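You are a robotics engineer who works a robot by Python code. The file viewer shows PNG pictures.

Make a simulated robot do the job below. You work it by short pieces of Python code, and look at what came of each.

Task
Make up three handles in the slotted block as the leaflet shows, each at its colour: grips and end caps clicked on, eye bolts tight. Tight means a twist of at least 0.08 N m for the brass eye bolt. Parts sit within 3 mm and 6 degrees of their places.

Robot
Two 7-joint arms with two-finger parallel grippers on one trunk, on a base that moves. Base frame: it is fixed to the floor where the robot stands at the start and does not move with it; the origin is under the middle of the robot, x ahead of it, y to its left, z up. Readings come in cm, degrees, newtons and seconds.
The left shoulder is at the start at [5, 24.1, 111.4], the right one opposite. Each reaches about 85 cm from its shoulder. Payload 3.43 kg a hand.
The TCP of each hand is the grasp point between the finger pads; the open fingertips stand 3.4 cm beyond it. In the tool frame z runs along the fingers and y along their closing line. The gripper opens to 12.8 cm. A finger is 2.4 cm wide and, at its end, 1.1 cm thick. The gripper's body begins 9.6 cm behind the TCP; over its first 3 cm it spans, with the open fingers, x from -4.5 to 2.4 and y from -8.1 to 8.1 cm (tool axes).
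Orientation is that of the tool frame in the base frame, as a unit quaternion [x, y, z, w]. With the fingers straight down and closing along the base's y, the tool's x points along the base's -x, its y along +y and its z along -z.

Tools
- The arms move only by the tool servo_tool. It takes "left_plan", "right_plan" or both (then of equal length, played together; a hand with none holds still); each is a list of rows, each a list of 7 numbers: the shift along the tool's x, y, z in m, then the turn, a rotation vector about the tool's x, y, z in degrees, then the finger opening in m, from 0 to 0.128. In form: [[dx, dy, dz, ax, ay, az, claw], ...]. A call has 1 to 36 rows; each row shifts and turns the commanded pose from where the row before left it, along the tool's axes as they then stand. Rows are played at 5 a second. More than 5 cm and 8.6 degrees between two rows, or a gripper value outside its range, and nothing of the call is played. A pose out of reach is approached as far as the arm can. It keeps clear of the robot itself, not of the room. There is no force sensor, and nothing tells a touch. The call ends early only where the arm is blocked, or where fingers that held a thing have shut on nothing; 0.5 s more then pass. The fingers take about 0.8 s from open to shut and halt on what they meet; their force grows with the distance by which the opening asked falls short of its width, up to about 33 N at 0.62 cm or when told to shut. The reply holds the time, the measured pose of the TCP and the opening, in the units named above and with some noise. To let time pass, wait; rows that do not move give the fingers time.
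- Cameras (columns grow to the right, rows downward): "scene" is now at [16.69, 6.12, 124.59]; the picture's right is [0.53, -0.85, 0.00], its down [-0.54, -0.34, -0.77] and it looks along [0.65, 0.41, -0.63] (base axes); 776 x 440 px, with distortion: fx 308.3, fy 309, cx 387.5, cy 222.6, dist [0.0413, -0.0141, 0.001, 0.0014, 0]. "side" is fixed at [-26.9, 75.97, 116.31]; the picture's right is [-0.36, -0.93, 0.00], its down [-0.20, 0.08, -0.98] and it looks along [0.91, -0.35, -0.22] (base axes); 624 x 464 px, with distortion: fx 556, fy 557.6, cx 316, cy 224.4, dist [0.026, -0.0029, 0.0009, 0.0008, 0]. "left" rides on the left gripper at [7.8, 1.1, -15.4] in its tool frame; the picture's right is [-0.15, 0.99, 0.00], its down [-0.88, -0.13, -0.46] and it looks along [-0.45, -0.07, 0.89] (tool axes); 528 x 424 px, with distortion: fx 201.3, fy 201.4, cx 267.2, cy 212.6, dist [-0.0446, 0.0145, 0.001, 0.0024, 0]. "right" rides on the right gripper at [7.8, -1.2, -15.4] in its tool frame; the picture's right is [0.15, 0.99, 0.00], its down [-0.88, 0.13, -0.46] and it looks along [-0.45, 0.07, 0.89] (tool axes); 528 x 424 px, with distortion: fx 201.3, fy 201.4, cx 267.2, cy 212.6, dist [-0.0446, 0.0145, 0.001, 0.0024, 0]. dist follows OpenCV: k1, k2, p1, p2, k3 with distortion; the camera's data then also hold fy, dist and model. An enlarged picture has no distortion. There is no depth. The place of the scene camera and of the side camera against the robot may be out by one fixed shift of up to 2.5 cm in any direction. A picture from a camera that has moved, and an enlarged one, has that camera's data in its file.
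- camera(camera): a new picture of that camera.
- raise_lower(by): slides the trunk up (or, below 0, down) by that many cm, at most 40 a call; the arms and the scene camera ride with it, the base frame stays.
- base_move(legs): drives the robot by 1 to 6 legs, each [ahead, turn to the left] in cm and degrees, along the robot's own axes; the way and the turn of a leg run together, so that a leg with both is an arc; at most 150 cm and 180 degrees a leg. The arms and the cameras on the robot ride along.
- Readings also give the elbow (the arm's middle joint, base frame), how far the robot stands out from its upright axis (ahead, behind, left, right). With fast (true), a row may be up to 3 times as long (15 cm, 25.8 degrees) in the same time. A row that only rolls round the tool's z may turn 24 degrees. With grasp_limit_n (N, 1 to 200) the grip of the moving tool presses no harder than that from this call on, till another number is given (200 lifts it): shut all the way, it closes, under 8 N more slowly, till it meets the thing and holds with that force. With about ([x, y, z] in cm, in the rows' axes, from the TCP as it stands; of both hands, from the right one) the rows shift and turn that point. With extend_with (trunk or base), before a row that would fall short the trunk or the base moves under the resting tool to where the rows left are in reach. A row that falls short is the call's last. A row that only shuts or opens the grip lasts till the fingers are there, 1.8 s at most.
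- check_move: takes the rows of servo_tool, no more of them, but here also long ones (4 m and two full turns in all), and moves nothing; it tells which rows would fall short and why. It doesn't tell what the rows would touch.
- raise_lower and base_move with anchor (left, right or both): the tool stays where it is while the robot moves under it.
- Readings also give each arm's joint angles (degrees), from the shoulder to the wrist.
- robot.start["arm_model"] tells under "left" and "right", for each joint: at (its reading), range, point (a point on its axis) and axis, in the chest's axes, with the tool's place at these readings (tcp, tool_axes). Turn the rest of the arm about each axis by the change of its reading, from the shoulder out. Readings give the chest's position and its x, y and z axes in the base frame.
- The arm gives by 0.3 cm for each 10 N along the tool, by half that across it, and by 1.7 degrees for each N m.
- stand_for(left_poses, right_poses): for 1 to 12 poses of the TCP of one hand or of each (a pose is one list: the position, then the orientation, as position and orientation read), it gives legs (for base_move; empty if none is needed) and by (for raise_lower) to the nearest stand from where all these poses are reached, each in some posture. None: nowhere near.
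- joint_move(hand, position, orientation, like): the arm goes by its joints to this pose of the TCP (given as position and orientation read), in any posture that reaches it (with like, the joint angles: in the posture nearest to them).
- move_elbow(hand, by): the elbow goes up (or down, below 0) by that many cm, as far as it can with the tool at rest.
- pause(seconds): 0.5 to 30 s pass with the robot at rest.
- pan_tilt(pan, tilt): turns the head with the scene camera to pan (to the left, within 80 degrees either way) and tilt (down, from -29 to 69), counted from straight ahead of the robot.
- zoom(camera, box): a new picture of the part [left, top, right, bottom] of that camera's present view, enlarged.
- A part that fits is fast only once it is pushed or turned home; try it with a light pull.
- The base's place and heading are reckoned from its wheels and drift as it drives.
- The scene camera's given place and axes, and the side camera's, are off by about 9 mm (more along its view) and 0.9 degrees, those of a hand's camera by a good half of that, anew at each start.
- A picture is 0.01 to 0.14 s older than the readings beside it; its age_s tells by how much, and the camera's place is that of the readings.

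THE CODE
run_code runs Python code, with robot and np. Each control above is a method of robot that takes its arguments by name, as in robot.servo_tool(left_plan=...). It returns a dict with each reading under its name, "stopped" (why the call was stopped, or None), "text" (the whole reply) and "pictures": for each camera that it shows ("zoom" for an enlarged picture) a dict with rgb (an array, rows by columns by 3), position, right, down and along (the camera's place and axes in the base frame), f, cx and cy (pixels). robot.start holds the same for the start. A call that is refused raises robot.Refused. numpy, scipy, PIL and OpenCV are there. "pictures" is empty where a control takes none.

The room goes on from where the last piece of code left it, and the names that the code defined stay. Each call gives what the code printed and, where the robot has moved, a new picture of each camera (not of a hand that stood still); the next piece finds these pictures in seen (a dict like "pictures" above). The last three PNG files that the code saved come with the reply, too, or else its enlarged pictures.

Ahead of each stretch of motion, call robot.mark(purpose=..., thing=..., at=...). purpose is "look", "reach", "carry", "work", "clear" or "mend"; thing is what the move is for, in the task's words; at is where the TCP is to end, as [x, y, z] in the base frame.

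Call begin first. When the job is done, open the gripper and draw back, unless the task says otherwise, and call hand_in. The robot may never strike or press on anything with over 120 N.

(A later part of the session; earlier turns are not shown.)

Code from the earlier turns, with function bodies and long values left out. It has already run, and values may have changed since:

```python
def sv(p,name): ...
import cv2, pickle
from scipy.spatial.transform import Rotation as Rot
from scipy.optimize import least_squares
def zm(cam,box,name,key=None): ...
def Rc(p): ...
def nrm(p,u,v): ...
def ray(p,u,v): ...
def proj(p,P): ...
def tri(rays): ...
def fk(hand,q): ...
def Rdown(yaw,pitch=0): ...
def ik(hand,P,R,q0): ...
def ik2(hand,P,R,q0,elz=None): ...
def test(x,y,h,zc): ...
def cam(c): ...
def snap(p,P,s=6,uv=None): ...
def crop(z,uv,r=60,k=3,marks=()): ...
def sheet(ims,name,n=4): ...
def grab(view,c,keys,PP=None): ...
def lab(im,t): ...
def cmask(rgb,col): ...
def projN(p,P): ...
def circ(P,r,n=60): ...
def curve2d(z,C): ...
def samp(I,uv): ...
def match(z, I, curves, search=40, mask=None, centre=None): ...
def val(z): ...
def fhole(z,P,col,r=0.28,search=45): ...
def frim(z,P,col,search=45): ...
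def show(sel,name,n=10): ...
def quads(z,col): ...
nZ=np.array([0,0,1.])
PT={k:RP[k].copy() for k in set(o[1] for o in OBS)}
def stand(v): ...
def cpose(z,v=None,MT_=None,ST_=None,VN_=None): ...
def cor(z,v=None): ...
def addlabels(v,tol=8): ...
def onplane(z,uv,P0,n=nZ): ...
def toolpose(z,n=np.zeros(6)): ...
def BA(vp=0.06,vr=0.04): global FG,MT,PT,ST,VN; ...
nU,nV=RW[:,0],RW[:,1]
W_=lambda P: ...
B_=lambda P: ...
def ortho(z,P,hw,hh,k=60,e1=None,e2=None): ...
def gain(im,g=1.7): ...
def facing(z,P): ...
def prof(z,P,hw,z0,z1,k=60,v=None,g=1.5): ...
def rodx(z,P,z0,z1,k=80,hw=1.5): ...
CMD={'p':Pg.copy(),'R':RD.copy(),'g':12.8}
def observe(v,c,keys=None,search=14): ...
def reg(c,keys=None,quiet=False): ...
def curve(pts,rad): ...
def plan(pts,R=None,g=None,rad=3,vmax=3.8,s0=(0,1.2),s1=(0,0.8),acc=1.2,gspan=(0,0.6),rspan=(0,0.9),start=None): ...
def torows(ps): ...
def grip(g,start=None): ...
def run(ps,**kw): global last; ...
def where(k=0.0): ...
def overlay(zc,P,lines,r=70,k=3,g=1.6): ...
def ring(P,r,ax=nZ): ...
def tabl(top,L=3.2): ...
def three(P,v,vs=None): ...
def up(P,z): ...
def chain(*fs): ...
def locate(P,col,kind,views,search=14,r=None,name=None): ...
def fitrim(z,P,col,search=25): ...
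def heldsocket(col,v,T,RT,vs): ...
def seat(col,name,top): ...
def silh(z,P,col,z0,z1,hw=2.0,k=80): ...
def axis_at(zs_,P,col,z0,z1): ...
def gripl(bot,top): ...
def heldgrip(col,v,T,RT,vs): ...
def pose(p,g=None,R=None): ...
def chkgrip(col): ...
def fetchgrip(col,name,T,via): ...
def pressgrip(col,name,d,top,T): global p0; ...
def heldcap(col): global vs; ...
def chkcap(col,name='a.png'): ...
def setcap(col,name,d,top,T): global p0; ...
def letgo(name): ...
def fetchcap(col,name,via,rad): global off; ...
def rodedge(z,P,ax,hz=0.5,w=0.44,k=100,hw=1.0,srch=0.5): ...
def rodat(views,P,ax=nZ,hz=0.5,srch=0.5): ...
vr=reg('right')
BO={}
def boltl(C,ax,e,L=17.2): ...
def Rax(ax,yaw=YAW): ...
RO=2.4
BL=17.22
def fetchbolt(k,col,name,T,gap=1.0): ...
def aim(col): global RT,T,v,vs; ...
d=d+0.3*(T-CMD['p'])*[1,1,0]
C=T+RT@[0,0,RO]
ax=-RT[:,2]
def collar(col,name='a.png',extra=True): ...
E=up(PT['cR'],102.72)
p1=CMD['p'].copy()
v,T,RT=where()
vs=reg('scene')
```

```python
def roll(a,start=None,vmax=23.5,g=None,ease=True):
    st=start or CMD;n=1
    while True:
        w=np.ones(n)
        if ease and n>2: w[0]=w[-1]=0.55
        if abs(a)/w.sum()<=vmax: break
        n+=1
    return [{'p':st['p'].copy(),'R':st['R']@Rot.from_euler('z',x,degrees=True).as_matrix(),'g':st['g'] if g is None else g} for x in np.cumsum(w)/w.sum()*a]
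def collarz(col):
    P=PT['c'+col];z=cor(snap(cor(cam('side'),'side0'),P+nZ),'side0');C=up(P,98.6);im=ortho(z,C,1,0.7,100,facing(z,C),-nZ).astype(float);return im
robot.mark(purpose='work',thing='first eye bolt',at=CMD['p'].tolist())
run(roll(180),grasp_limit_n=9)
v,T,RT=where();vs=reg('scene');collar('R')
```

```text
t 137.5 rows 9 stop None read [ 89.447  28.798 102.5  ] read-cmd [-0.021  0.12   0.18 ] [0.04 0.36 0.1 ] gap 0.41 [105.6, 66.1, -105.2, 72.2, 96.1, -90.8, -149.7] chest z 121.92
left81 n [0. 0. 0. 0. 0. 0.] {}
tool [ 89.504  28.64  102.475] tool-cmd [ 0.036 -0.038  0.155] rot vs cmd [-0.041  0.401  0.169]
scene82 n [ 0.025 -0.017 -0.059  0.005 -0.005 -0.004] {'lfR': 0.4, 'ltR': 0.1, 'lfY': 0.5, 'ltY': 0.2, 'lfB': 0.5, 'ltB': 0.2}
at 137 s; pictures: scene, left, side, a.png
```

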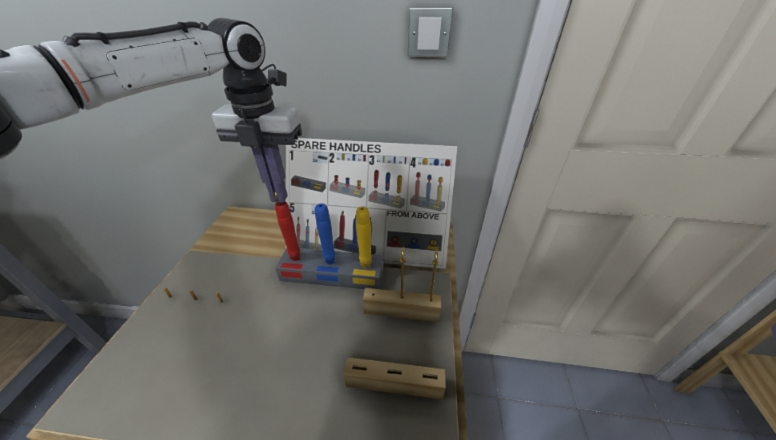

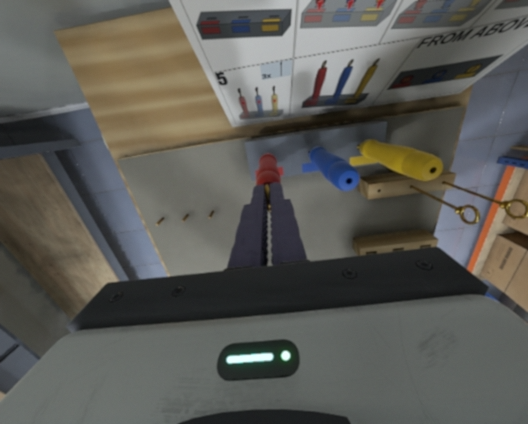

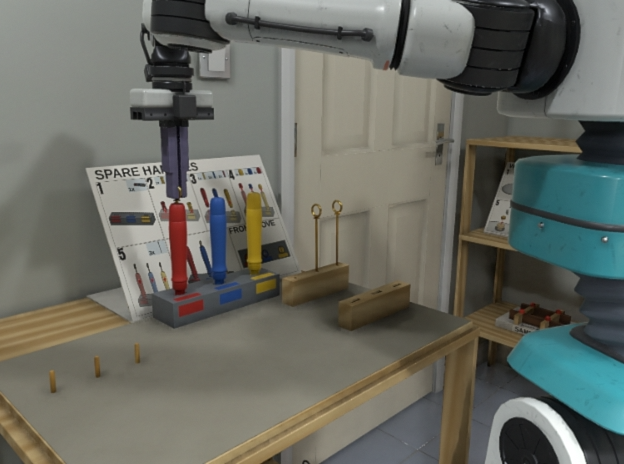

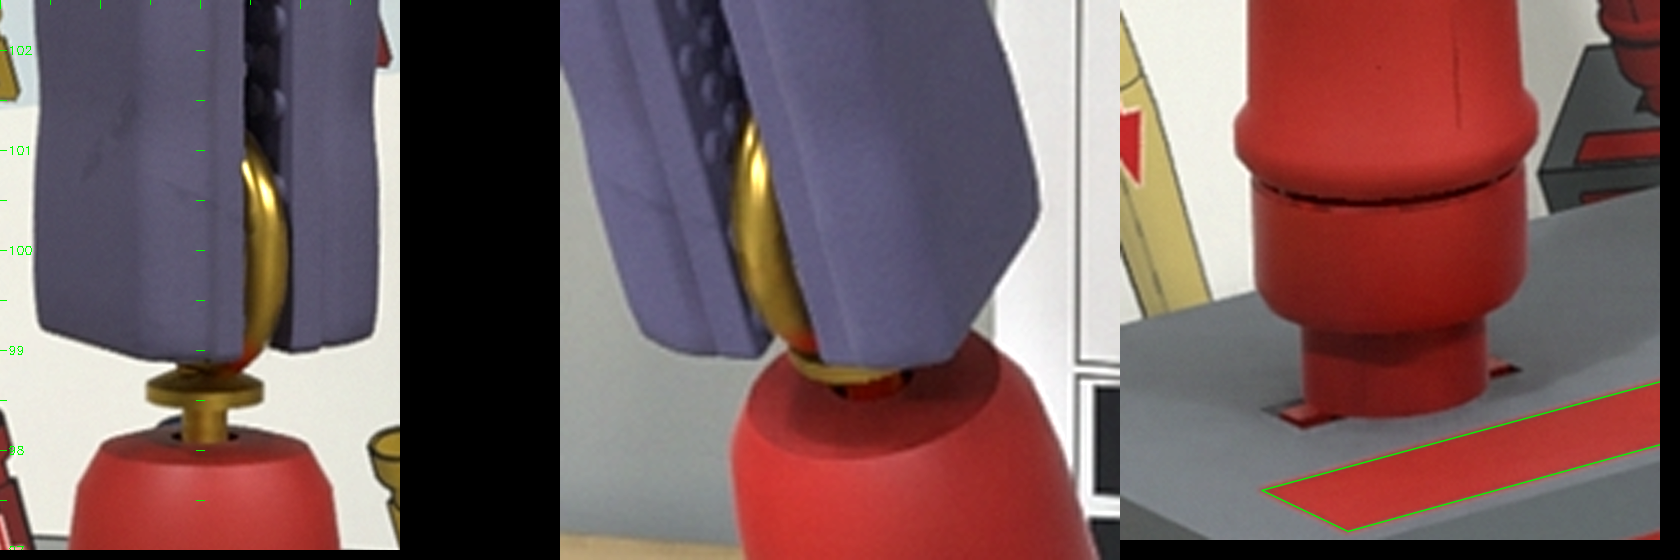

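```python
def collarz(col):
    P=PT['c'+col];z=cor(snap(cor(cam('side'),'side0'),P+nZ),'side0');C=up(P,98.6);im=ortho(z,C,1,0.7,200,facing(z,C),-nZ).astype(float)
    return im
def cgap(col):
    im=collarz(col);b=im[...,2]/im[...,0].clip(1);g=im[...,1]/im[...,0].clip(1);m_=(b<0.55)&(g>0.55)&(g<0.95)
    w=m_.sum(1)/200;rows=np.where(w>0.95)[0];zb=99.3-rows.max()/200;return round(float(zb+0.055-PT['c'+col][2]),3)
print('gap',cgap('R'))
TURN={'R':180}
def stroke(col,name,a=180,dz=0.04,lim=9):
    robot.mark(purpose='work',thing=name,at=(CMD['p']-dz*nZ).tolist())
    def fwd(s):
        q=roll(a,s);q.insert(0,{'p':s['p']-dz*nZ,'R':s['R']@Rot.from_euler('z',8,degrees=True).as_matrix(),'g':0});return q[:1]+roll(a-8,q[0],ease=False)
    ps=chain(lambda s:grip(3.8,s),lambda s:roll(-180,s),lambda s:grip(0,s),fwd)
    r=run(ps,grasp_limit_n=lim);TURN[col]+=a;return r
stroke('R','first eye bolt');print(TURN,'gap',cgap('R'))
vs=reg('scene');collar('R')
```

```text
gap 0.015
t 145.4 rows 20 stop None read [ 89.435  28.891 102.36 ] read-cmd [-0.033  0.213  0.08 ] [0.11 0.02 0.1 ] gap 0.41 [108.2, 65.7, -108.8, 72.0, 97.6, -90.2, -149.9] chest z 121.59
{'R': 360} gap -0.01
scene83 n [ 0.027 -0.015 -0.047  0.004  0.     0.001] {'lfR': 0.4, 'ltR': 0.2, 'lfY': 0.3, 'ltY': 0.4, 'lfB': 0.7, 'ltB': 0.4}
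at 145 s; pictures: scene, side, a.png
```

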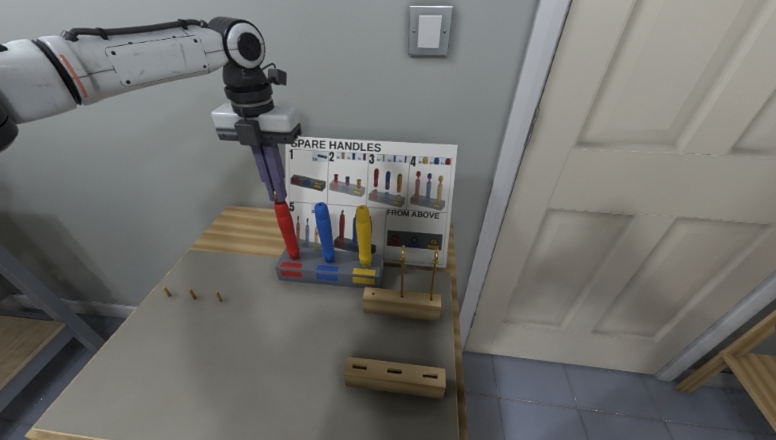

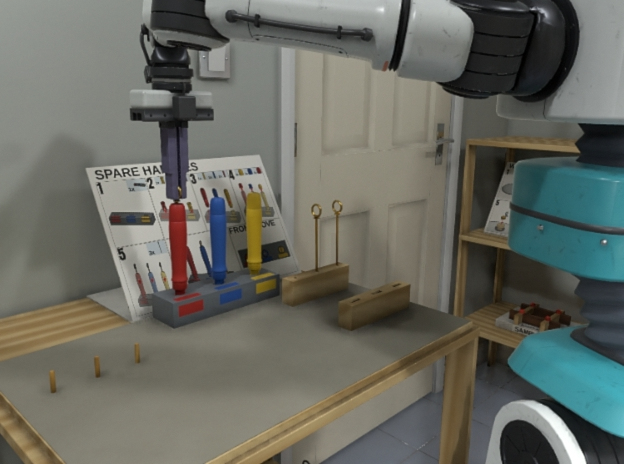

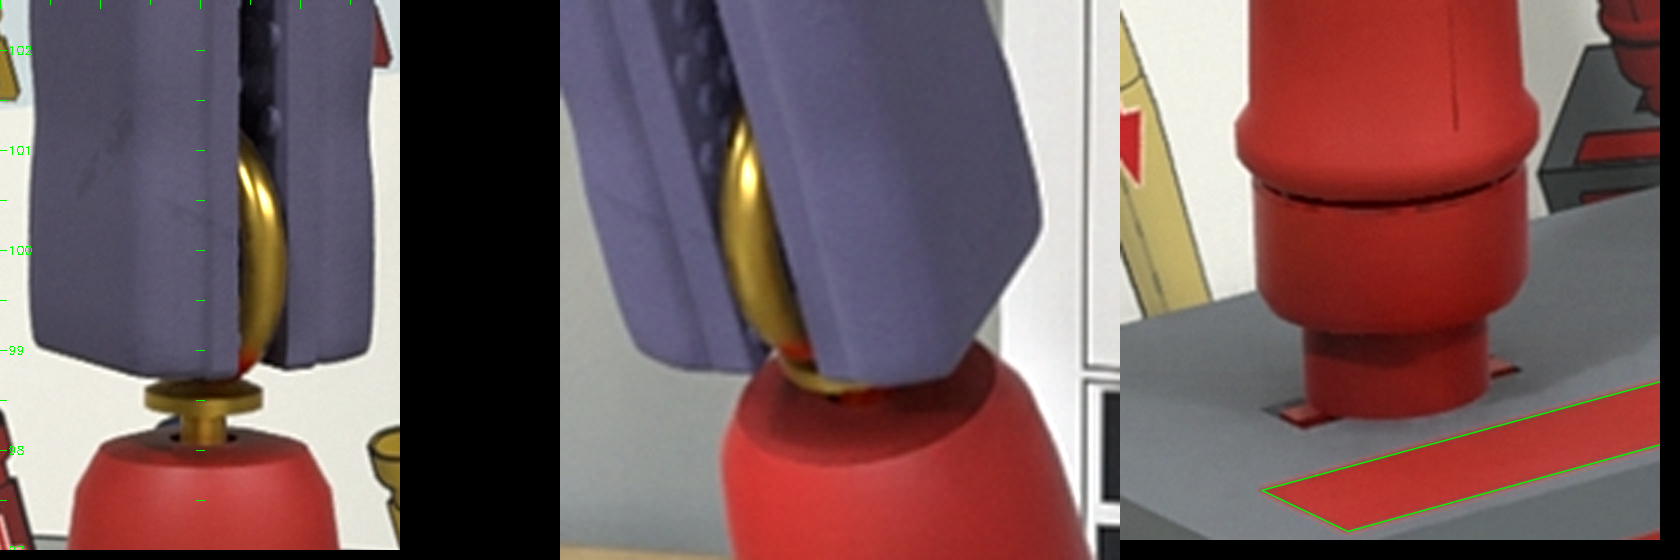

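```python
def cgap(col):
    im=collarz(col);m_=(im[...,1]-im[...,2])/im[...,0].clip(1)>0.3
    w=m_.sum(1)/200;rows=np.where(w>0.8)[0];zb=99.3-rows.max()/200;return round(float(zb+0.065-PT['c'+col][2]),3)
g=cgap('R');print('gap',g);assert 0.25<g<0.4
for i in range(5):
    r=stroke('R','first eye bolt');g=cgap('R');print(TURN,'gap',g)
    if g<0.085 or r['left_finger_gap']>0.5: break
vs=reg('scene');collar('R')
```

```text
gap 0.33
t 152.8 rows 20 stop None read [ 89.419  28.855 102.34 ] read-cmd [-0.05   0.177  0.1  ] [0.22 0.05 0.1 ] gap 0.41 [106.9, 65.7, -107.2, 72.0, 96.9, -90.7, -149.7] chest z 121.74
{'R': 540} gap 0.285
t 160.3 rows 20 stop None read [ 89.502  28.773 102.17 ] read-cmd [ 0.033  0.095 -0.03 ] [ 0.25 -0.06  0.1 ] gap 0.41 [104.9, 65.8, -104.6, 71.8, 95.9, -91.1, -149.8] chest z 121.94
{'R': 720} gap 0.235
t 167.8 rows 20 stop None read [ 89.445  28.722 102.24 ] read-cmd [-0.023  0.044  0.08 ] [0.22 0.05 0.21] gap 0.41 [105.6, 65.8, -105.5, 71.8, 96.2, -90.9, -149.8] chest z 121.86
{'R': 900} gap 0.165
t 175.7 rows 20 stop None read [ 89.454  28.74  102.25 ] read-cmd [-0.015  0.062  0.13 ] [0.11 0.02 0.1 ] gap 0.41 [105.9, 65.8, -106.2, 71.9, 96.5, -90.5, -149.8] chest z 121.88
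{'R': 1080} gap 0.155
t 183.6 rows 20 stop None read [ 89.524  28.917 102.35 ] read-cmd [0.055 0.238 0.27 ] [-0.02  0.11 -0.01] gap 0.41 [104.9, 66.2, -104.5, 72.2, 95.9, -91.0, -149.7] chest z 121.92
{'R': 1260} gap 0.035
scene84 n [ 0.016 -0.014 -0.035  0.006 -0.001 -0.002] {'lfR': 0.1, 'ltR': 0.1, 'lfY': 0.3, 'ltY': 0.4, 'lfB': 0.5, 'ltB': 0.1}
at 184 s; pictures: scene, side, a.png
```

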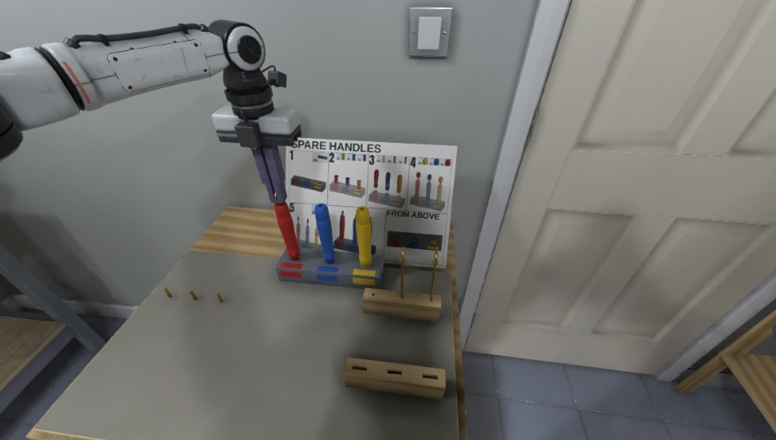

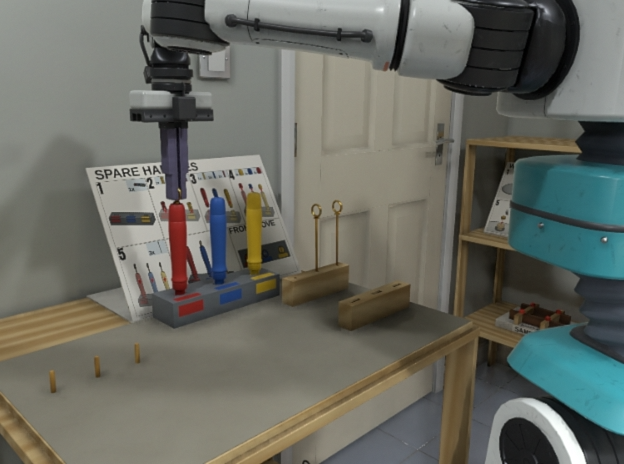

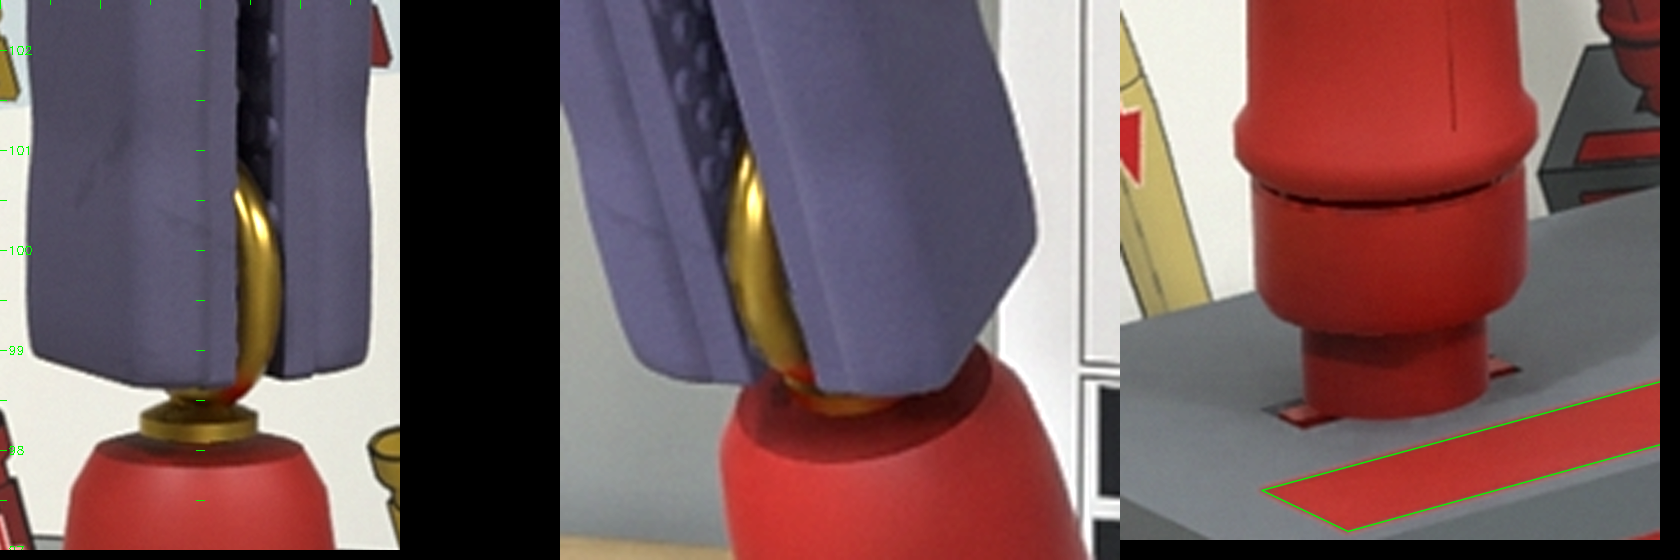

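```python
def blockshift():
    out=[]
    for c in 'RY':
        z=cor(snap(cor(cam('side'),'side0'),PT['lf'+c]),'side0');uv=proj(z,PT['lf'+c]);q=min(quads(z,c),key=lambda a:np.linalg.norm(a[0]-uv));out.append((q[0]-uv)/z['f']*np.linalg.norm(PT['lf'+c]-z['position']))
    return np.array(out).ravel()
print(blockshift())
robot.mark(purpose='work',thing='first eye bolt',at=CMD['p'].tolist())
run(chain(lambda s:grip(3.8,s),lambda s:roll(-180,s),lambda s:grip(0,s)),grasp_limit_n=7)
def creep(col,total,step=30):
    done=0
    while done<total-1e-6:
        a=min(step,total-done);r=run(roll(a,vmax=15.1,ease=False));done+=a;TURN[col]+=a;b=blockshift();print(TURN[col],'block',b)
        if r['left_finger_gap']>0.5 or np.abs(b).max()>0.08: break
    return done
done=creep('R',180)
print(cgap('R'));vs=reg('scene');collar('R')
```

```text
[ 0.004  0.001 -0.006  0.016]
t 189.1 rows 11 stop None read [ 89.506  28.925 102.21 ] read-cmd [0.037 0.247 0.13 ] [ 0.16 -0.2  -0.12] gap 0.37 [110.0, 65.6, -112.1, 72.2, 98.9, -88.6, 30.1] chest z 121.81
t 190.1 rows 2 stop None read [ 89.461  28.923 102.2  ] read-cmd [-0.008  0.245  0.12 ] [-0.13 -0.34  0.2 ] gap 0.4 [108.1, 66.0, -109.2, 72.5, 97.5, -89.5, 0.2] chest z 121.81
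1290 block [ 0.005  0.001 -0.007  0.017]
t 190.9 rows 2 stop None read [ 89.466  28.91  102.19 ] read-cmd [-0.003  0.232  0.11 ] [-0.1  -0.33  0.08] gap 0.4 [107.6, 66.0, -108.4, 72.3, 97.4, -89.7, -29.9] chest z 121.8
1320 block [ 0.007  0.    -0.011  0.019]
t 191.6 rows 2 stop None read [ 89.476  28.884 102.19 ] read-cmd [0.007 0.206 0.11 ] [-0.25  0.03  0.2 ] gap 0.4 [107.6, 65.8, -108.4, 72.2, 97.4, -89.9, -59.9] chest z 121.75
1350 block [ 0.008 -0.    -0.015  0.016]
t 192.3 rows 2 stop None read [ 89.494  28.875 102.2  ] read-cmd [0.025 0.197 0.12 ] [0.08 0.08 0.13] gap 0.4 [107.3, 65.8, -108.2, 72.2, 97.3, -90.0, -89.9] chest z 121.75
1380 block [ 0.006  0.001 -0.013  0.018]
t 193.1 rows 2 stop None read [ 89.512  28.867 102.19 ] read-cmd [0.044 0.189 0.11 ] [0.05 0.15 0.19] gap 0.4 [105.5, 66.0, -105.4, 72.0, 96.2, -90.7, -119.7] chest z 121.75
1410 block [ 0.009 -0.001 -0.013  0.018]
t 194.0 rows 2 stop None read [ 89.506  28.925 102.18 ] read-cmd [0.037 0.247 0.1  ] [0.09 0.14 0.1 ] gap 0.41 [106.4, 65.9, -106.8, 72.0, 96.8, -90.4, -149.9] chest z 121.71
1440 block [ 0.007  0.001 -0.01   0.016]
0.005
scene85 n [ 0.014 -0.015 -0.029  0.006 -0.001 -0.006] {'lfR': 0.3, 'ltR': 0.4, 'lfY': 0.4, 'ltY': 0.3, 'lfB': 0.5, 'ltB': 0.2}
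at 194 s; pictures: scene, side, a.png
```

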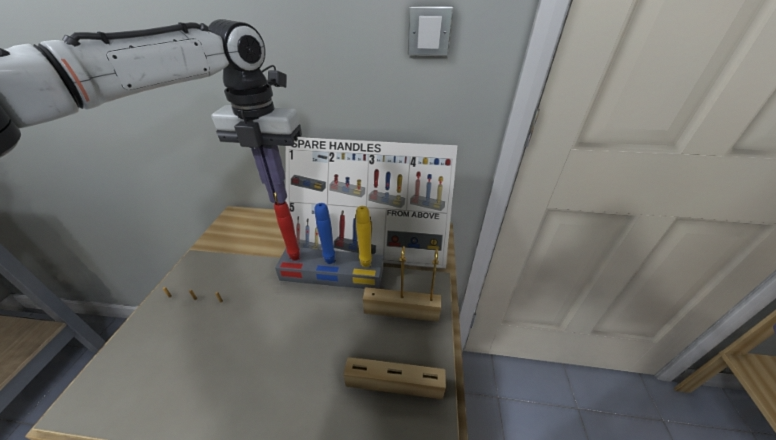

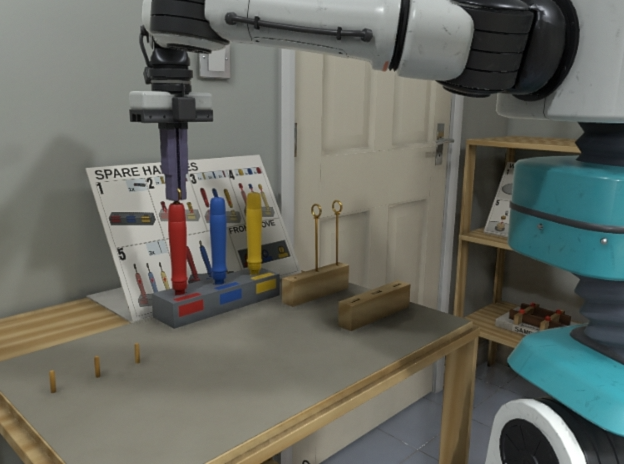

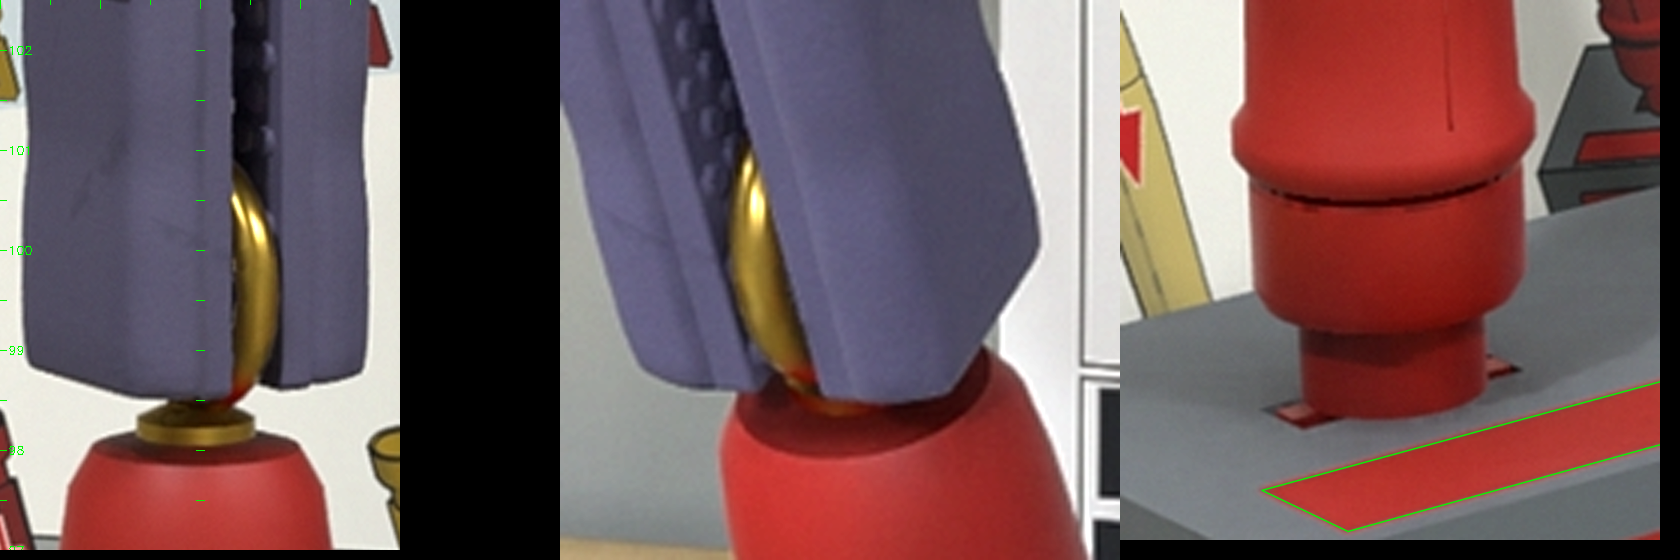

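```python
done=creep('R',16,8)
print(cgap('R'));vs=reg('scene');collar('R')
z=snap(cam('left'),CMD['p']-RO*nZ);sv(z,'b.png')
```

```text
t 194.8 rows 1 stop None read [ 89.483  28.924 102.19 ] read-cmd [0.015 0.246 0.11 ] [-0.13  0.1  -0.32] gap 0.55 [106.0, 66.1, -106.0, 72.1, 96.5, -90.6, -157.4] chest z 121.71
1448 block [ 0.005  0.001 -0.005  0.019]
0.01
scene86 n [ 0.016 -0.013 -0.025  0.006  0.001 -0.008] {'lfR': 0.2, 'ltR': 0.1, 'lfY': 0.4, 'ltY': 0.1, 'lfB': 0.3, 'ltB': 0.1}
at 195 s; pictures: scene, left, side, a.png, b.png
```

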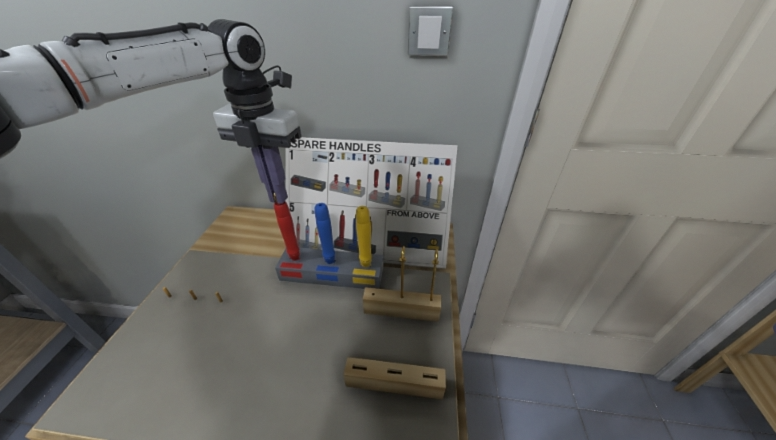

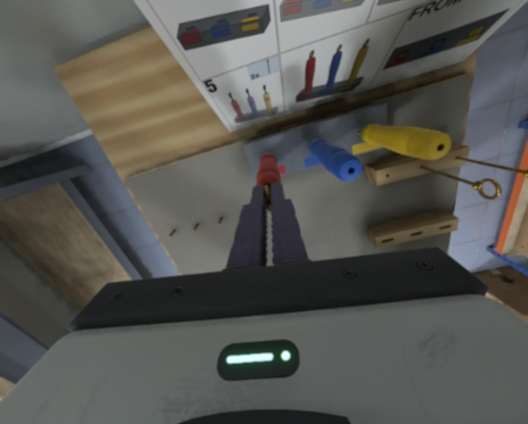

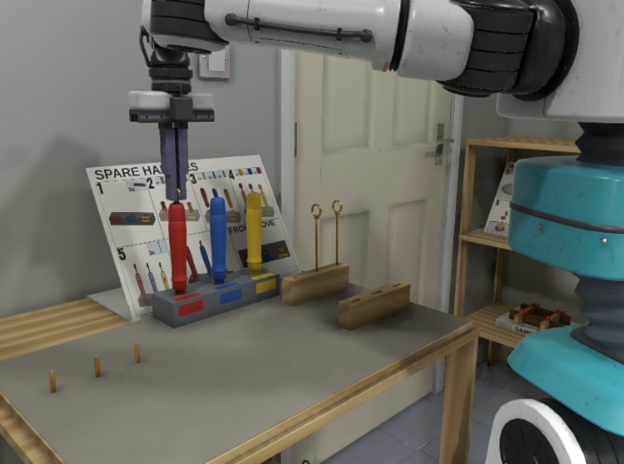

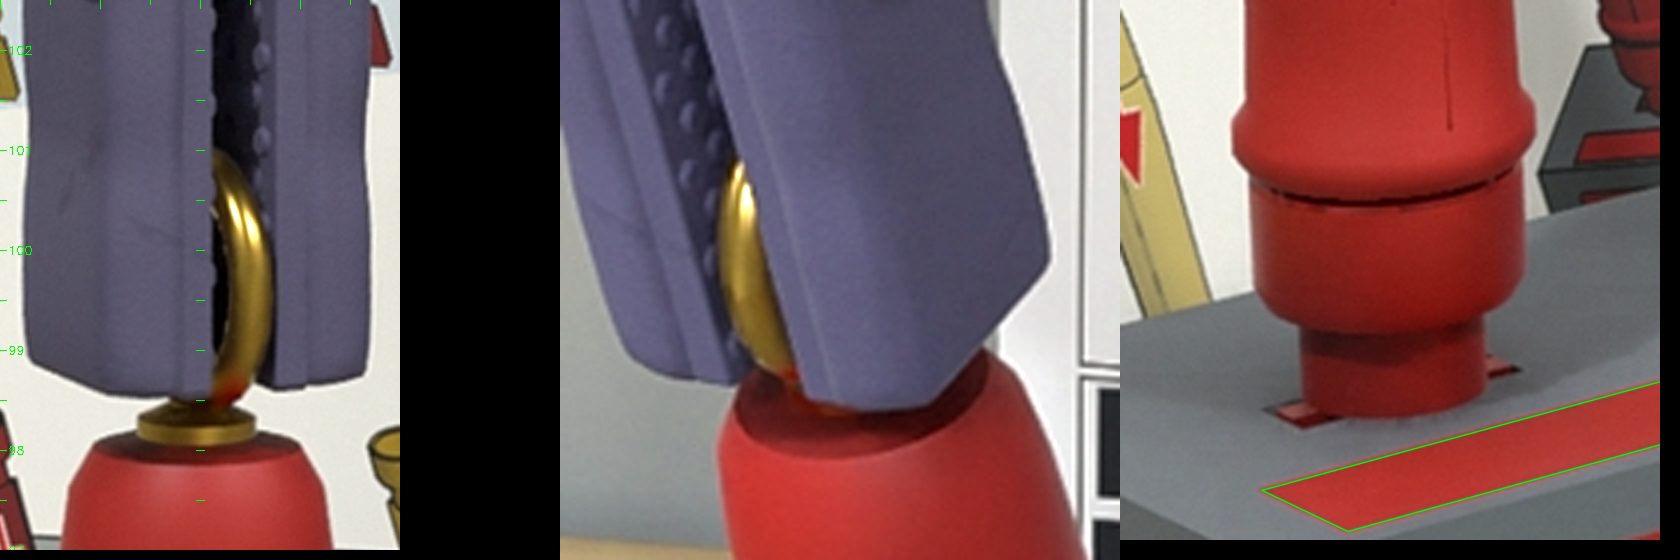

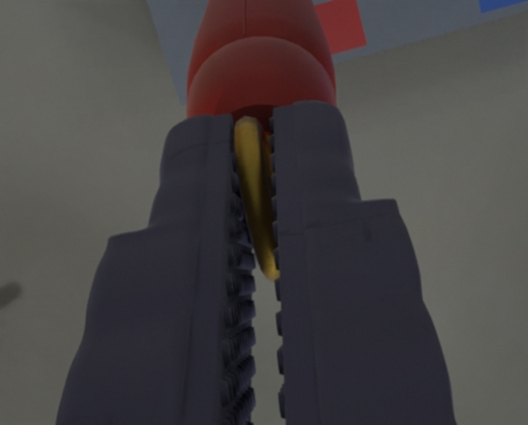

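```python
def yawlag():
    T_,R_=toolpose(cam('left'));return round(float(np.degrees(Rot.from_matrix(CMD['R'].T@R_).as_rotvec())[2]),2)
print(yawlag())
run(roll(2),grasp_limit_n=12);TURN['R']+=2;print(yawlag(),blockshift())
def tabview(col):
    ims=[]
    for c,vv in [('scene',vs),('side','side0'),('right',vr)]:
        z=cor(snap(cor(cam(c),vv),PT['slot'+col]),vv);im=gain(ortho(z,PT['slot'+col],1.6,0.8,140),1.8).copy()
        for y in(-.2,.2): 
            for x0,x1 in[(30,50),(398,418)]: cv2.line(im,(x0,int((0.8+y)*140)),(x1,int((0.8+y)*140)),(0,255,0),1)
        ims.append(im)
    return ims
vs=reg('scene');vr=reg('right');sheet(tabview('R')+tabview('B'),'a.png',3)
```

```text
-0.26
t 195.7 rows 1 stop None read [ 89.398  28.787 102.26 ] read-cmd [-0.07   0.109  0.18 ] [-0.01  0.11 -0.36] gap 0.59 [105.8, 65.9, -105.9, 71.9, 96.5, -90.6, -159.3] chest z 121.71
-0.44 [ 0.005  0.001 -0.012  0.019]
scene87 n [ 0.015 -0.011 -0.027  0.004  0.001 -0.005] {'lfR': 0.2, 'ltR': 0.3, 'lfY': 0.5, 'ltY': 0.2, 'lfB': 0.6, 'ltB': 0.2}
right88 n [ 0.033 -0.06  -0.017  0.036  0.022 -0.042] {'ltR': 0.5, 'lfR': 0.3, 'ltB': 0.2, 'lfB': 0.5}
at 196 s; pictures: scene, side, a.png
```

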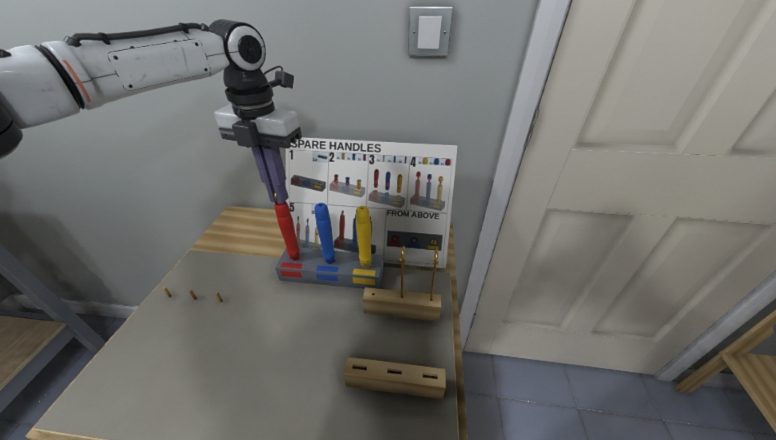

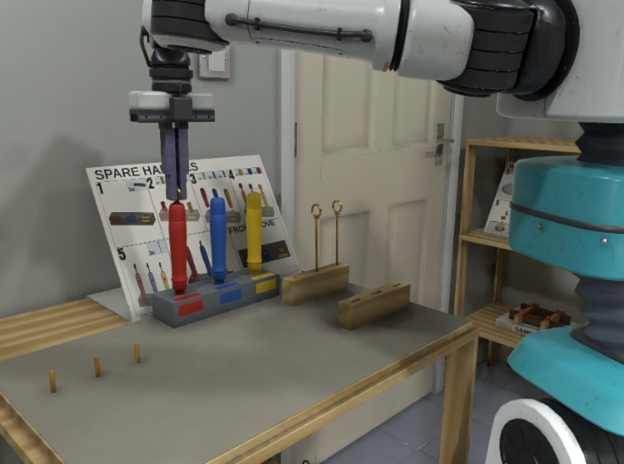

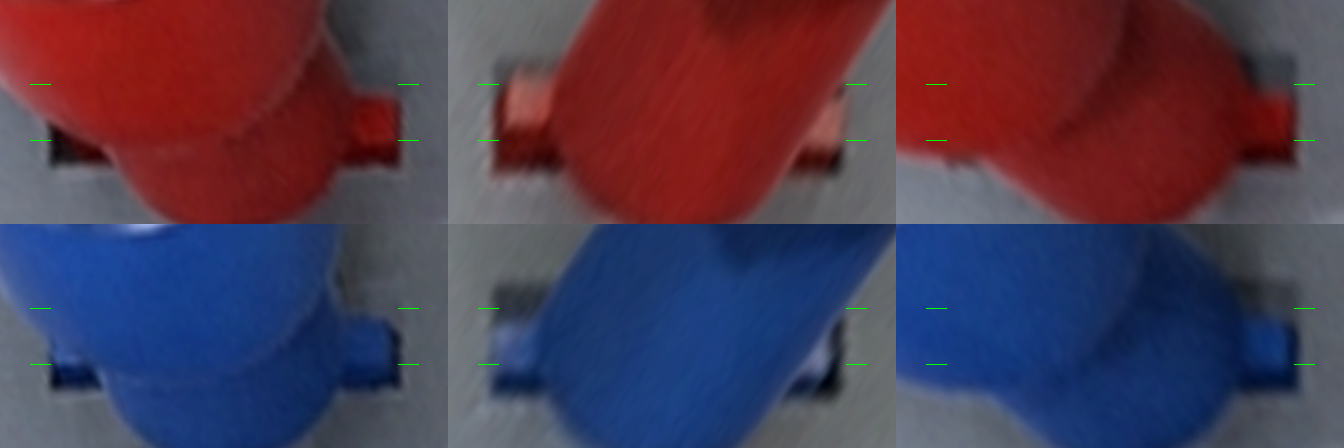

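```python
def nextbolt(k,prev,name,back):
    global v,T,RT,vs
    robot.mark(purpose='clear',thing=prev,at=CMD['p'].tolist())
    run(chain(lambda s:roll(-back,s,vmax=6,ease=False),lambda s:grip(3.8,s)))
    C,ax=BO[k];G=C+RO*ax;Rz=lambda a:Rot.from_euler('z',a,degrees=True).as_matrix()
    st={'p':CMD['p'],'R':CMD['R']@Rz(-180),'g':CMD['g']}
    ps=plan([up(CMD['p'],107.5),G+7.5*ax,G+3.3*ax],R=Rax(ax),g=2.2,gspan=(0.3,0.5),rad=[2.2,2.5],s1=(0,1.0),start=st,vmax=3.5)
    n=len(ps);w=np.r_[0.5,np.ones(n-4),0.8,0.4,0];w=np.cumsum(w)/w.sum()
    for q,a in zip(ps,w): q['R']=q['R']@Rz(180*(1-a))
    print(np.array(torows(ps))[:,5].round(1))
    robot.mark(purpose='reach',thing=name,at=G.tolist());run(ps,fast=True)
    v,T,RT=where();vs=reg('scene');print('ring in tool',RT.T@(C-T))
    sheet([overlay(z,C-nZ,boltl(C,ax,nU),r=100,k=2) for z in three(C,v,vs)],'a.png',3)
nextbolt('e2','first eye bolt','second eye bolt',10)
vr=reg('right');sheet(tabview('R'),'b.png',3);collar('R','c.png')
PT['cB']=locate(PT['cB'],'B','hole',[('scene',vs),('side','side0')],20,0.32)
```

```text
t 197.2 rows 3 stop None read [ 89.453  28.762 102.21 ] read-cmd [-0.016  0.084  0.13 ] [0.09 0.14 0.21] gap 3.76 [105.5, 66.0, -105.3, 72.2, 96.2, -90.8, -149.8] chest z 121.71
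[ -9.3 -18.6 -18.6 -18.6 -18.6 -18.6 -18.6 -18.6 -18.6 -14.8  -7.4   0. ]
t 200.0 rows 12 stop None read [ 81.436   3.171 100.22 ] read-cmd [-0.014  0.328 -0.119] [ 0.13 -0.02  0.1 ] gap 2.2 [106.5, 39.6, -111.6, 83.7, 105.2, -80.8, 65.6] chest z 121.74
left89 n [-0.128 -0.074 -0.067  0.028 -0.014 -0.026] {'ltR': 0.1, 'ltY': 0.5, 'ltB': 0.4}
tool [ 81.438   2.88  100.305] tool-cmd [-0.011  0.037 -0.033] rot vs cmd [ 0.076  0.043 -0.034]
scene90 n [ 0.024 -0.017 -0.051  0.007 -0.001 -0.004] {'lfR': 0.3, 'ltR': 0.1, 'lfY': 0.4, 'ltY': 0.4, 'lfB': 0.3, 'ltB': 0.2}
ring in tool [-0.015 -0.03   5.667]
right91 n [ 0.056 -0.065 -0.013  0.031  0.016 -0.048] {'ltR': 0.5, 'lfR': 0.1, 'ltB': 0.1, 'lfB': 0.7}
hole B [89.468 20.259 98.134] d [ 0.006 -0.004 -0.026] [0.02, 0.02] [0.44, 0.36]
at 200 s; pictures: scene, left, side, a.png, b.png, c.png
```

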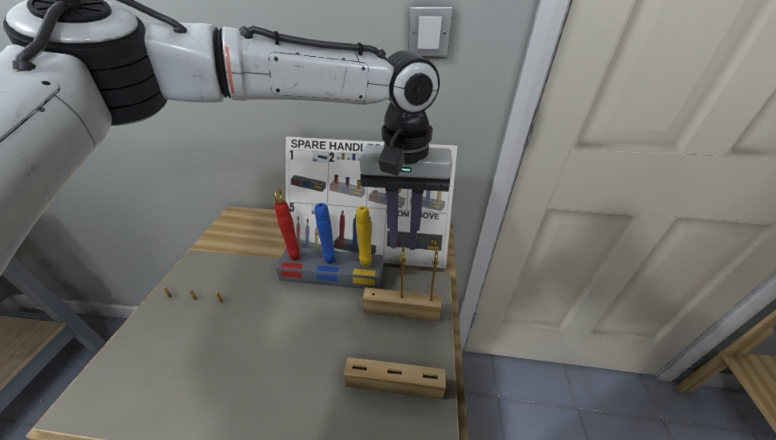

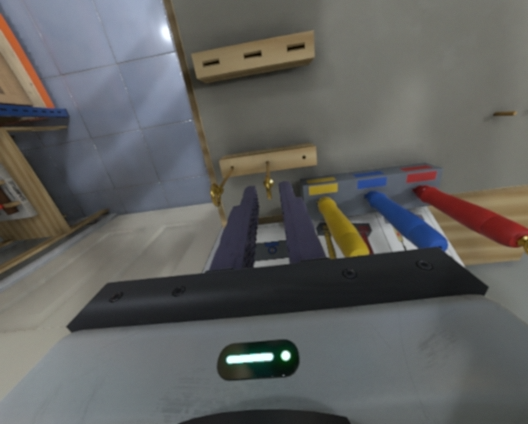

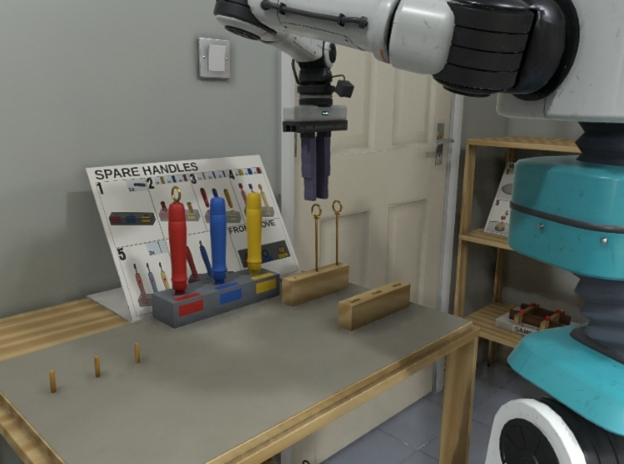

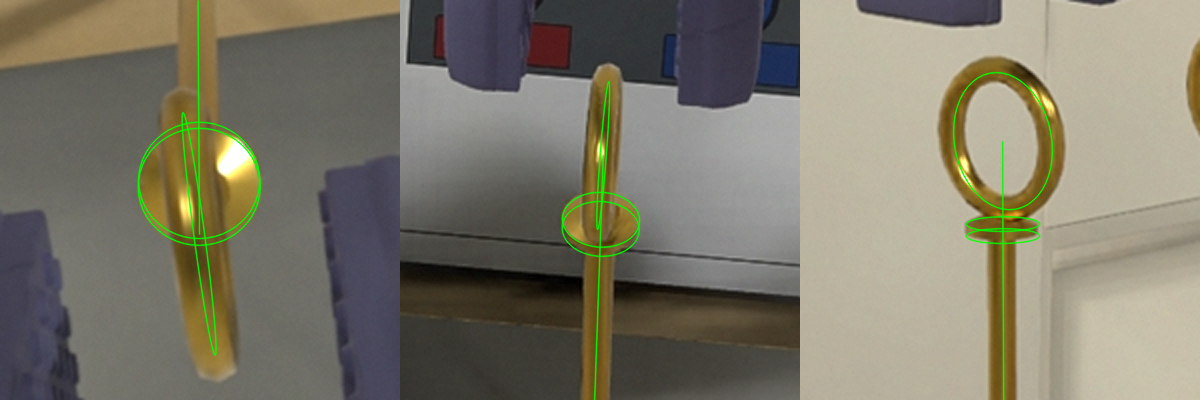

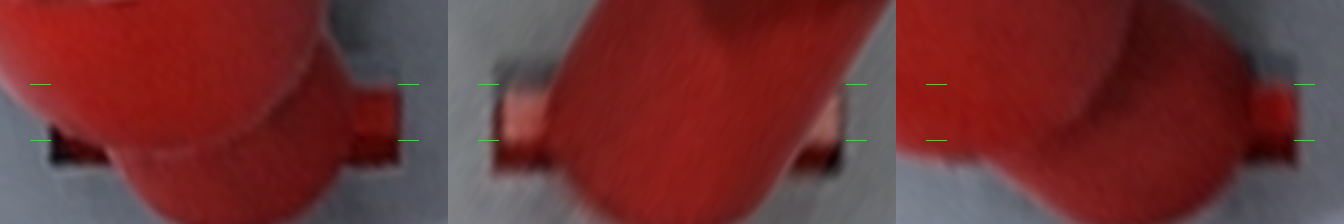

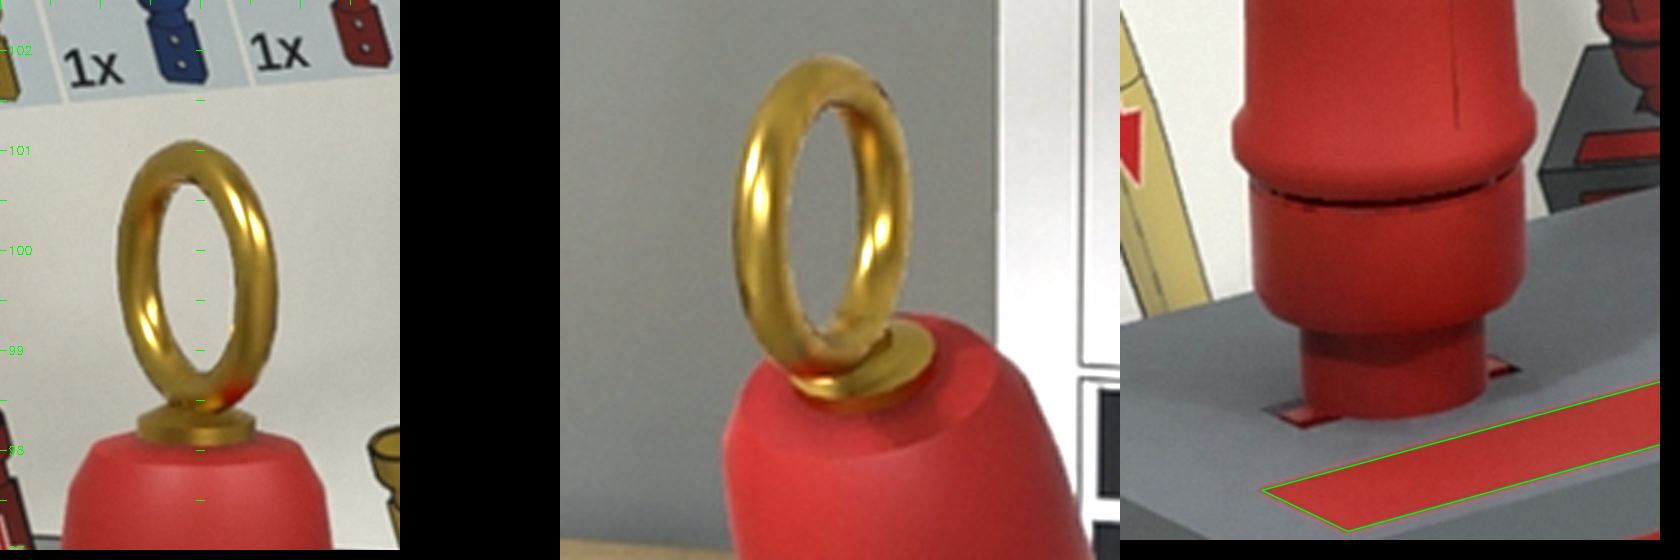

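```python
BL=17.32
fetchbolt('e2','B','second eye bolt',T,0.8)
v,T,RT=where();vs=reg('scene');d=aim('B')
C=T+RT@[0,0,RO];ax=-RT[:,2]
sheet([overlay(z,PT['cB']+nZ,boltl(C,ax,nU,BL)[3:]+[ring(PT['cB'],.32)],r=70,k=3) for z in three(PT['cB'],v,vs)],'a.png',3)
```

```text
t 203.1 rows 4 stop None read [81.201  2.948 97.08 ] read-cmd [-0.186  0.153  0.021] [0.24 0.   0.1 ] gap 0.39 [104.1, 39.1, -114.0, 84.1, 104.1, -76.5, 65.8] chest z 121.73
every row is in reach
t 206.4 rows 15 stop None read [ 89.347  20.324 118.71 ] read-cmd [-0.12   0.065  0.056] [-0.06 -0.25  0.21] gap 0.4 [123.1, 47.9, -109.3, 58.6, 105.4, -106.3, 34.1] chest z 121.74
left92 n [ 0.004 -0.015  0.001  0.007  0.003 -0.003] {'ltR': 0.1, 'ltB': 0.1}
tool [ 89.406  20.248 118.728] tool-cmd [-0.062 -0.011  0.074] rot vs cmd [-0.129 -0.062  0.225]
scene93 n [ 0.025 -0.02  -0.057  0.007 -0.001 -0.004] {'lfR': 0.3, 'ltR': 0.2, 'lfY': 0.5, 'ltY': 0.4, 'lfB': 0.5, 'ltB': 0.1}
hole B [89.296 20.357 98.177] d [-0.171  0.098  0.043] [0.15, 0.16, 0.02] [0.16, 0.43, 0.36]
3 lean [-0.514  0.118] hole-tip [-0.293  0.109  0.   ]
at 206 s; pictures: scene, left, side, a.png
```

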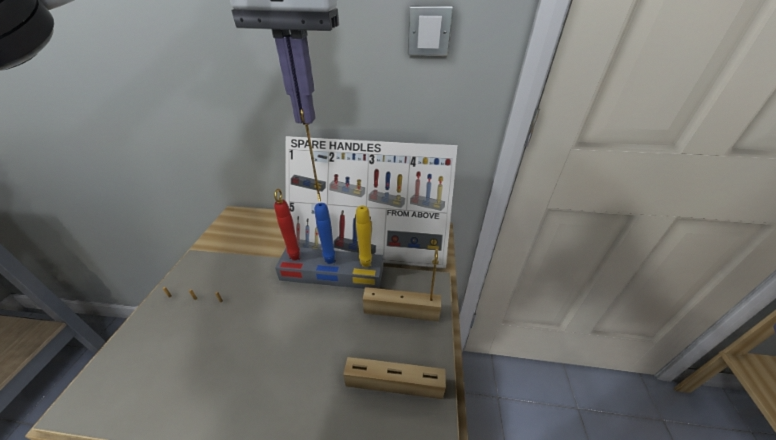

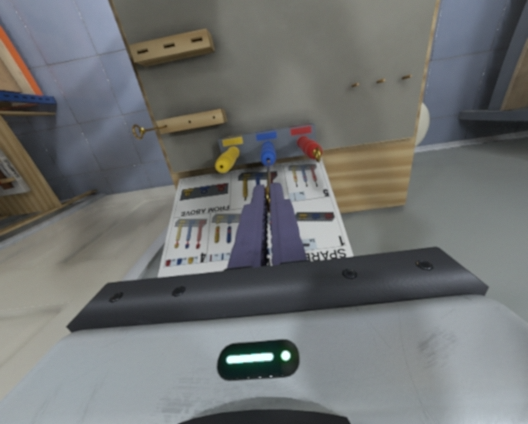

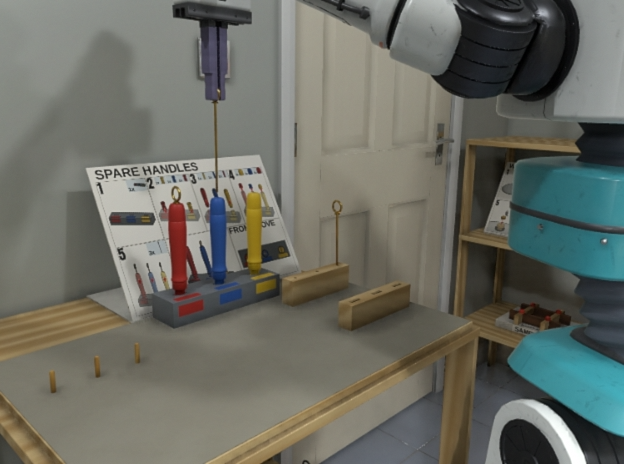

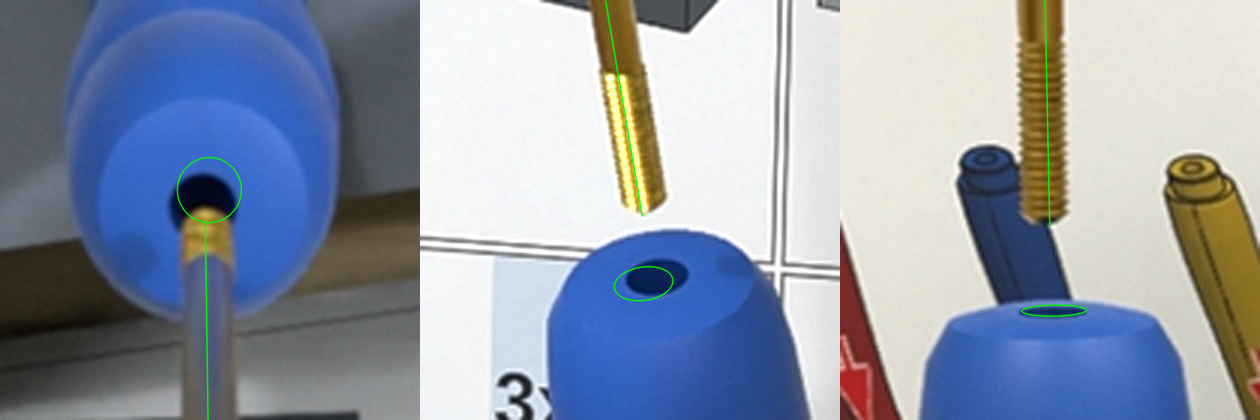

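```python
def aim(col):
    PT['c'+col]=locate(PT['c'+col],col,'hole',[('scene',vs),('side','side0')],20,0.32)
    C=T+RT@[0,0,RO];ax=-RT[:,2];Qs=[]
    for L in [4,6,8,10,12,13.5,14.8,16]:
        Q,e,s,_=rodat([('side','side0'),('scene',vs)],C-L*ax,srch=0.4);print(L,W_(Q-PT['c'+col]),s);Qs.append(Q)
    Qs=np.array(Qs);f=lambda x:(Qs[:,:2]-x[:2]-np.outer(Qs[:,2]-PT['c'+col][2],x[2:])).ravel()
    x=least_squares(f,np.r_[PT['c'+col][:2],0,0],loss='soft_l1',f_scale=0.01).x;d=np.r_[PT['c'+col][:2]-x[:2],0];print('lean',np.degrees(W_(np.r_[x[2:],0]))[:2],'hole-tip',W_(d))
    P0=PT['c'+col]-d;a=np.r_[x[2:],1]
    sheet([overlay(z,PT['c'+col]+nZ,[np.array([P0,P0+4*a]),ring(PT['c'+col],.32)],r=70,k=3) for z in three(PT['c'+col],v,vs)],'a.png',3);return d
d=aim('B')
```

```text
hole B [89.467 20.259 98.134] d [ 0.171 -0.098 -0.043] [0.01, 0.01] [0.44, 0.36]
4 [ 0.018  0.001 14.194] [0.118, 0.157]
6 [ 0.03  -0.002 12.194] [0.122, 0.185]
8 [ 0.032  0.003 10.194] [0.118, 0.141]
10 [0.035 0.007 8.194] [0.104, 0.194]
12 [0.057 0.01  6.194] [0.169, 0.164]
13.5 [ 0.088 -0.008  4.694] [0.161, 0.057]
14.8 [0.059 0.017 3.394] [0.127, 0.108]
16 [ 0.1   -0.009  2.194] [0.132, 0.144]
lean [-0.33  -0.011] hole-tip [-0.096 -0.004  0.   ]
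at 206 s; pictures: a.png
```

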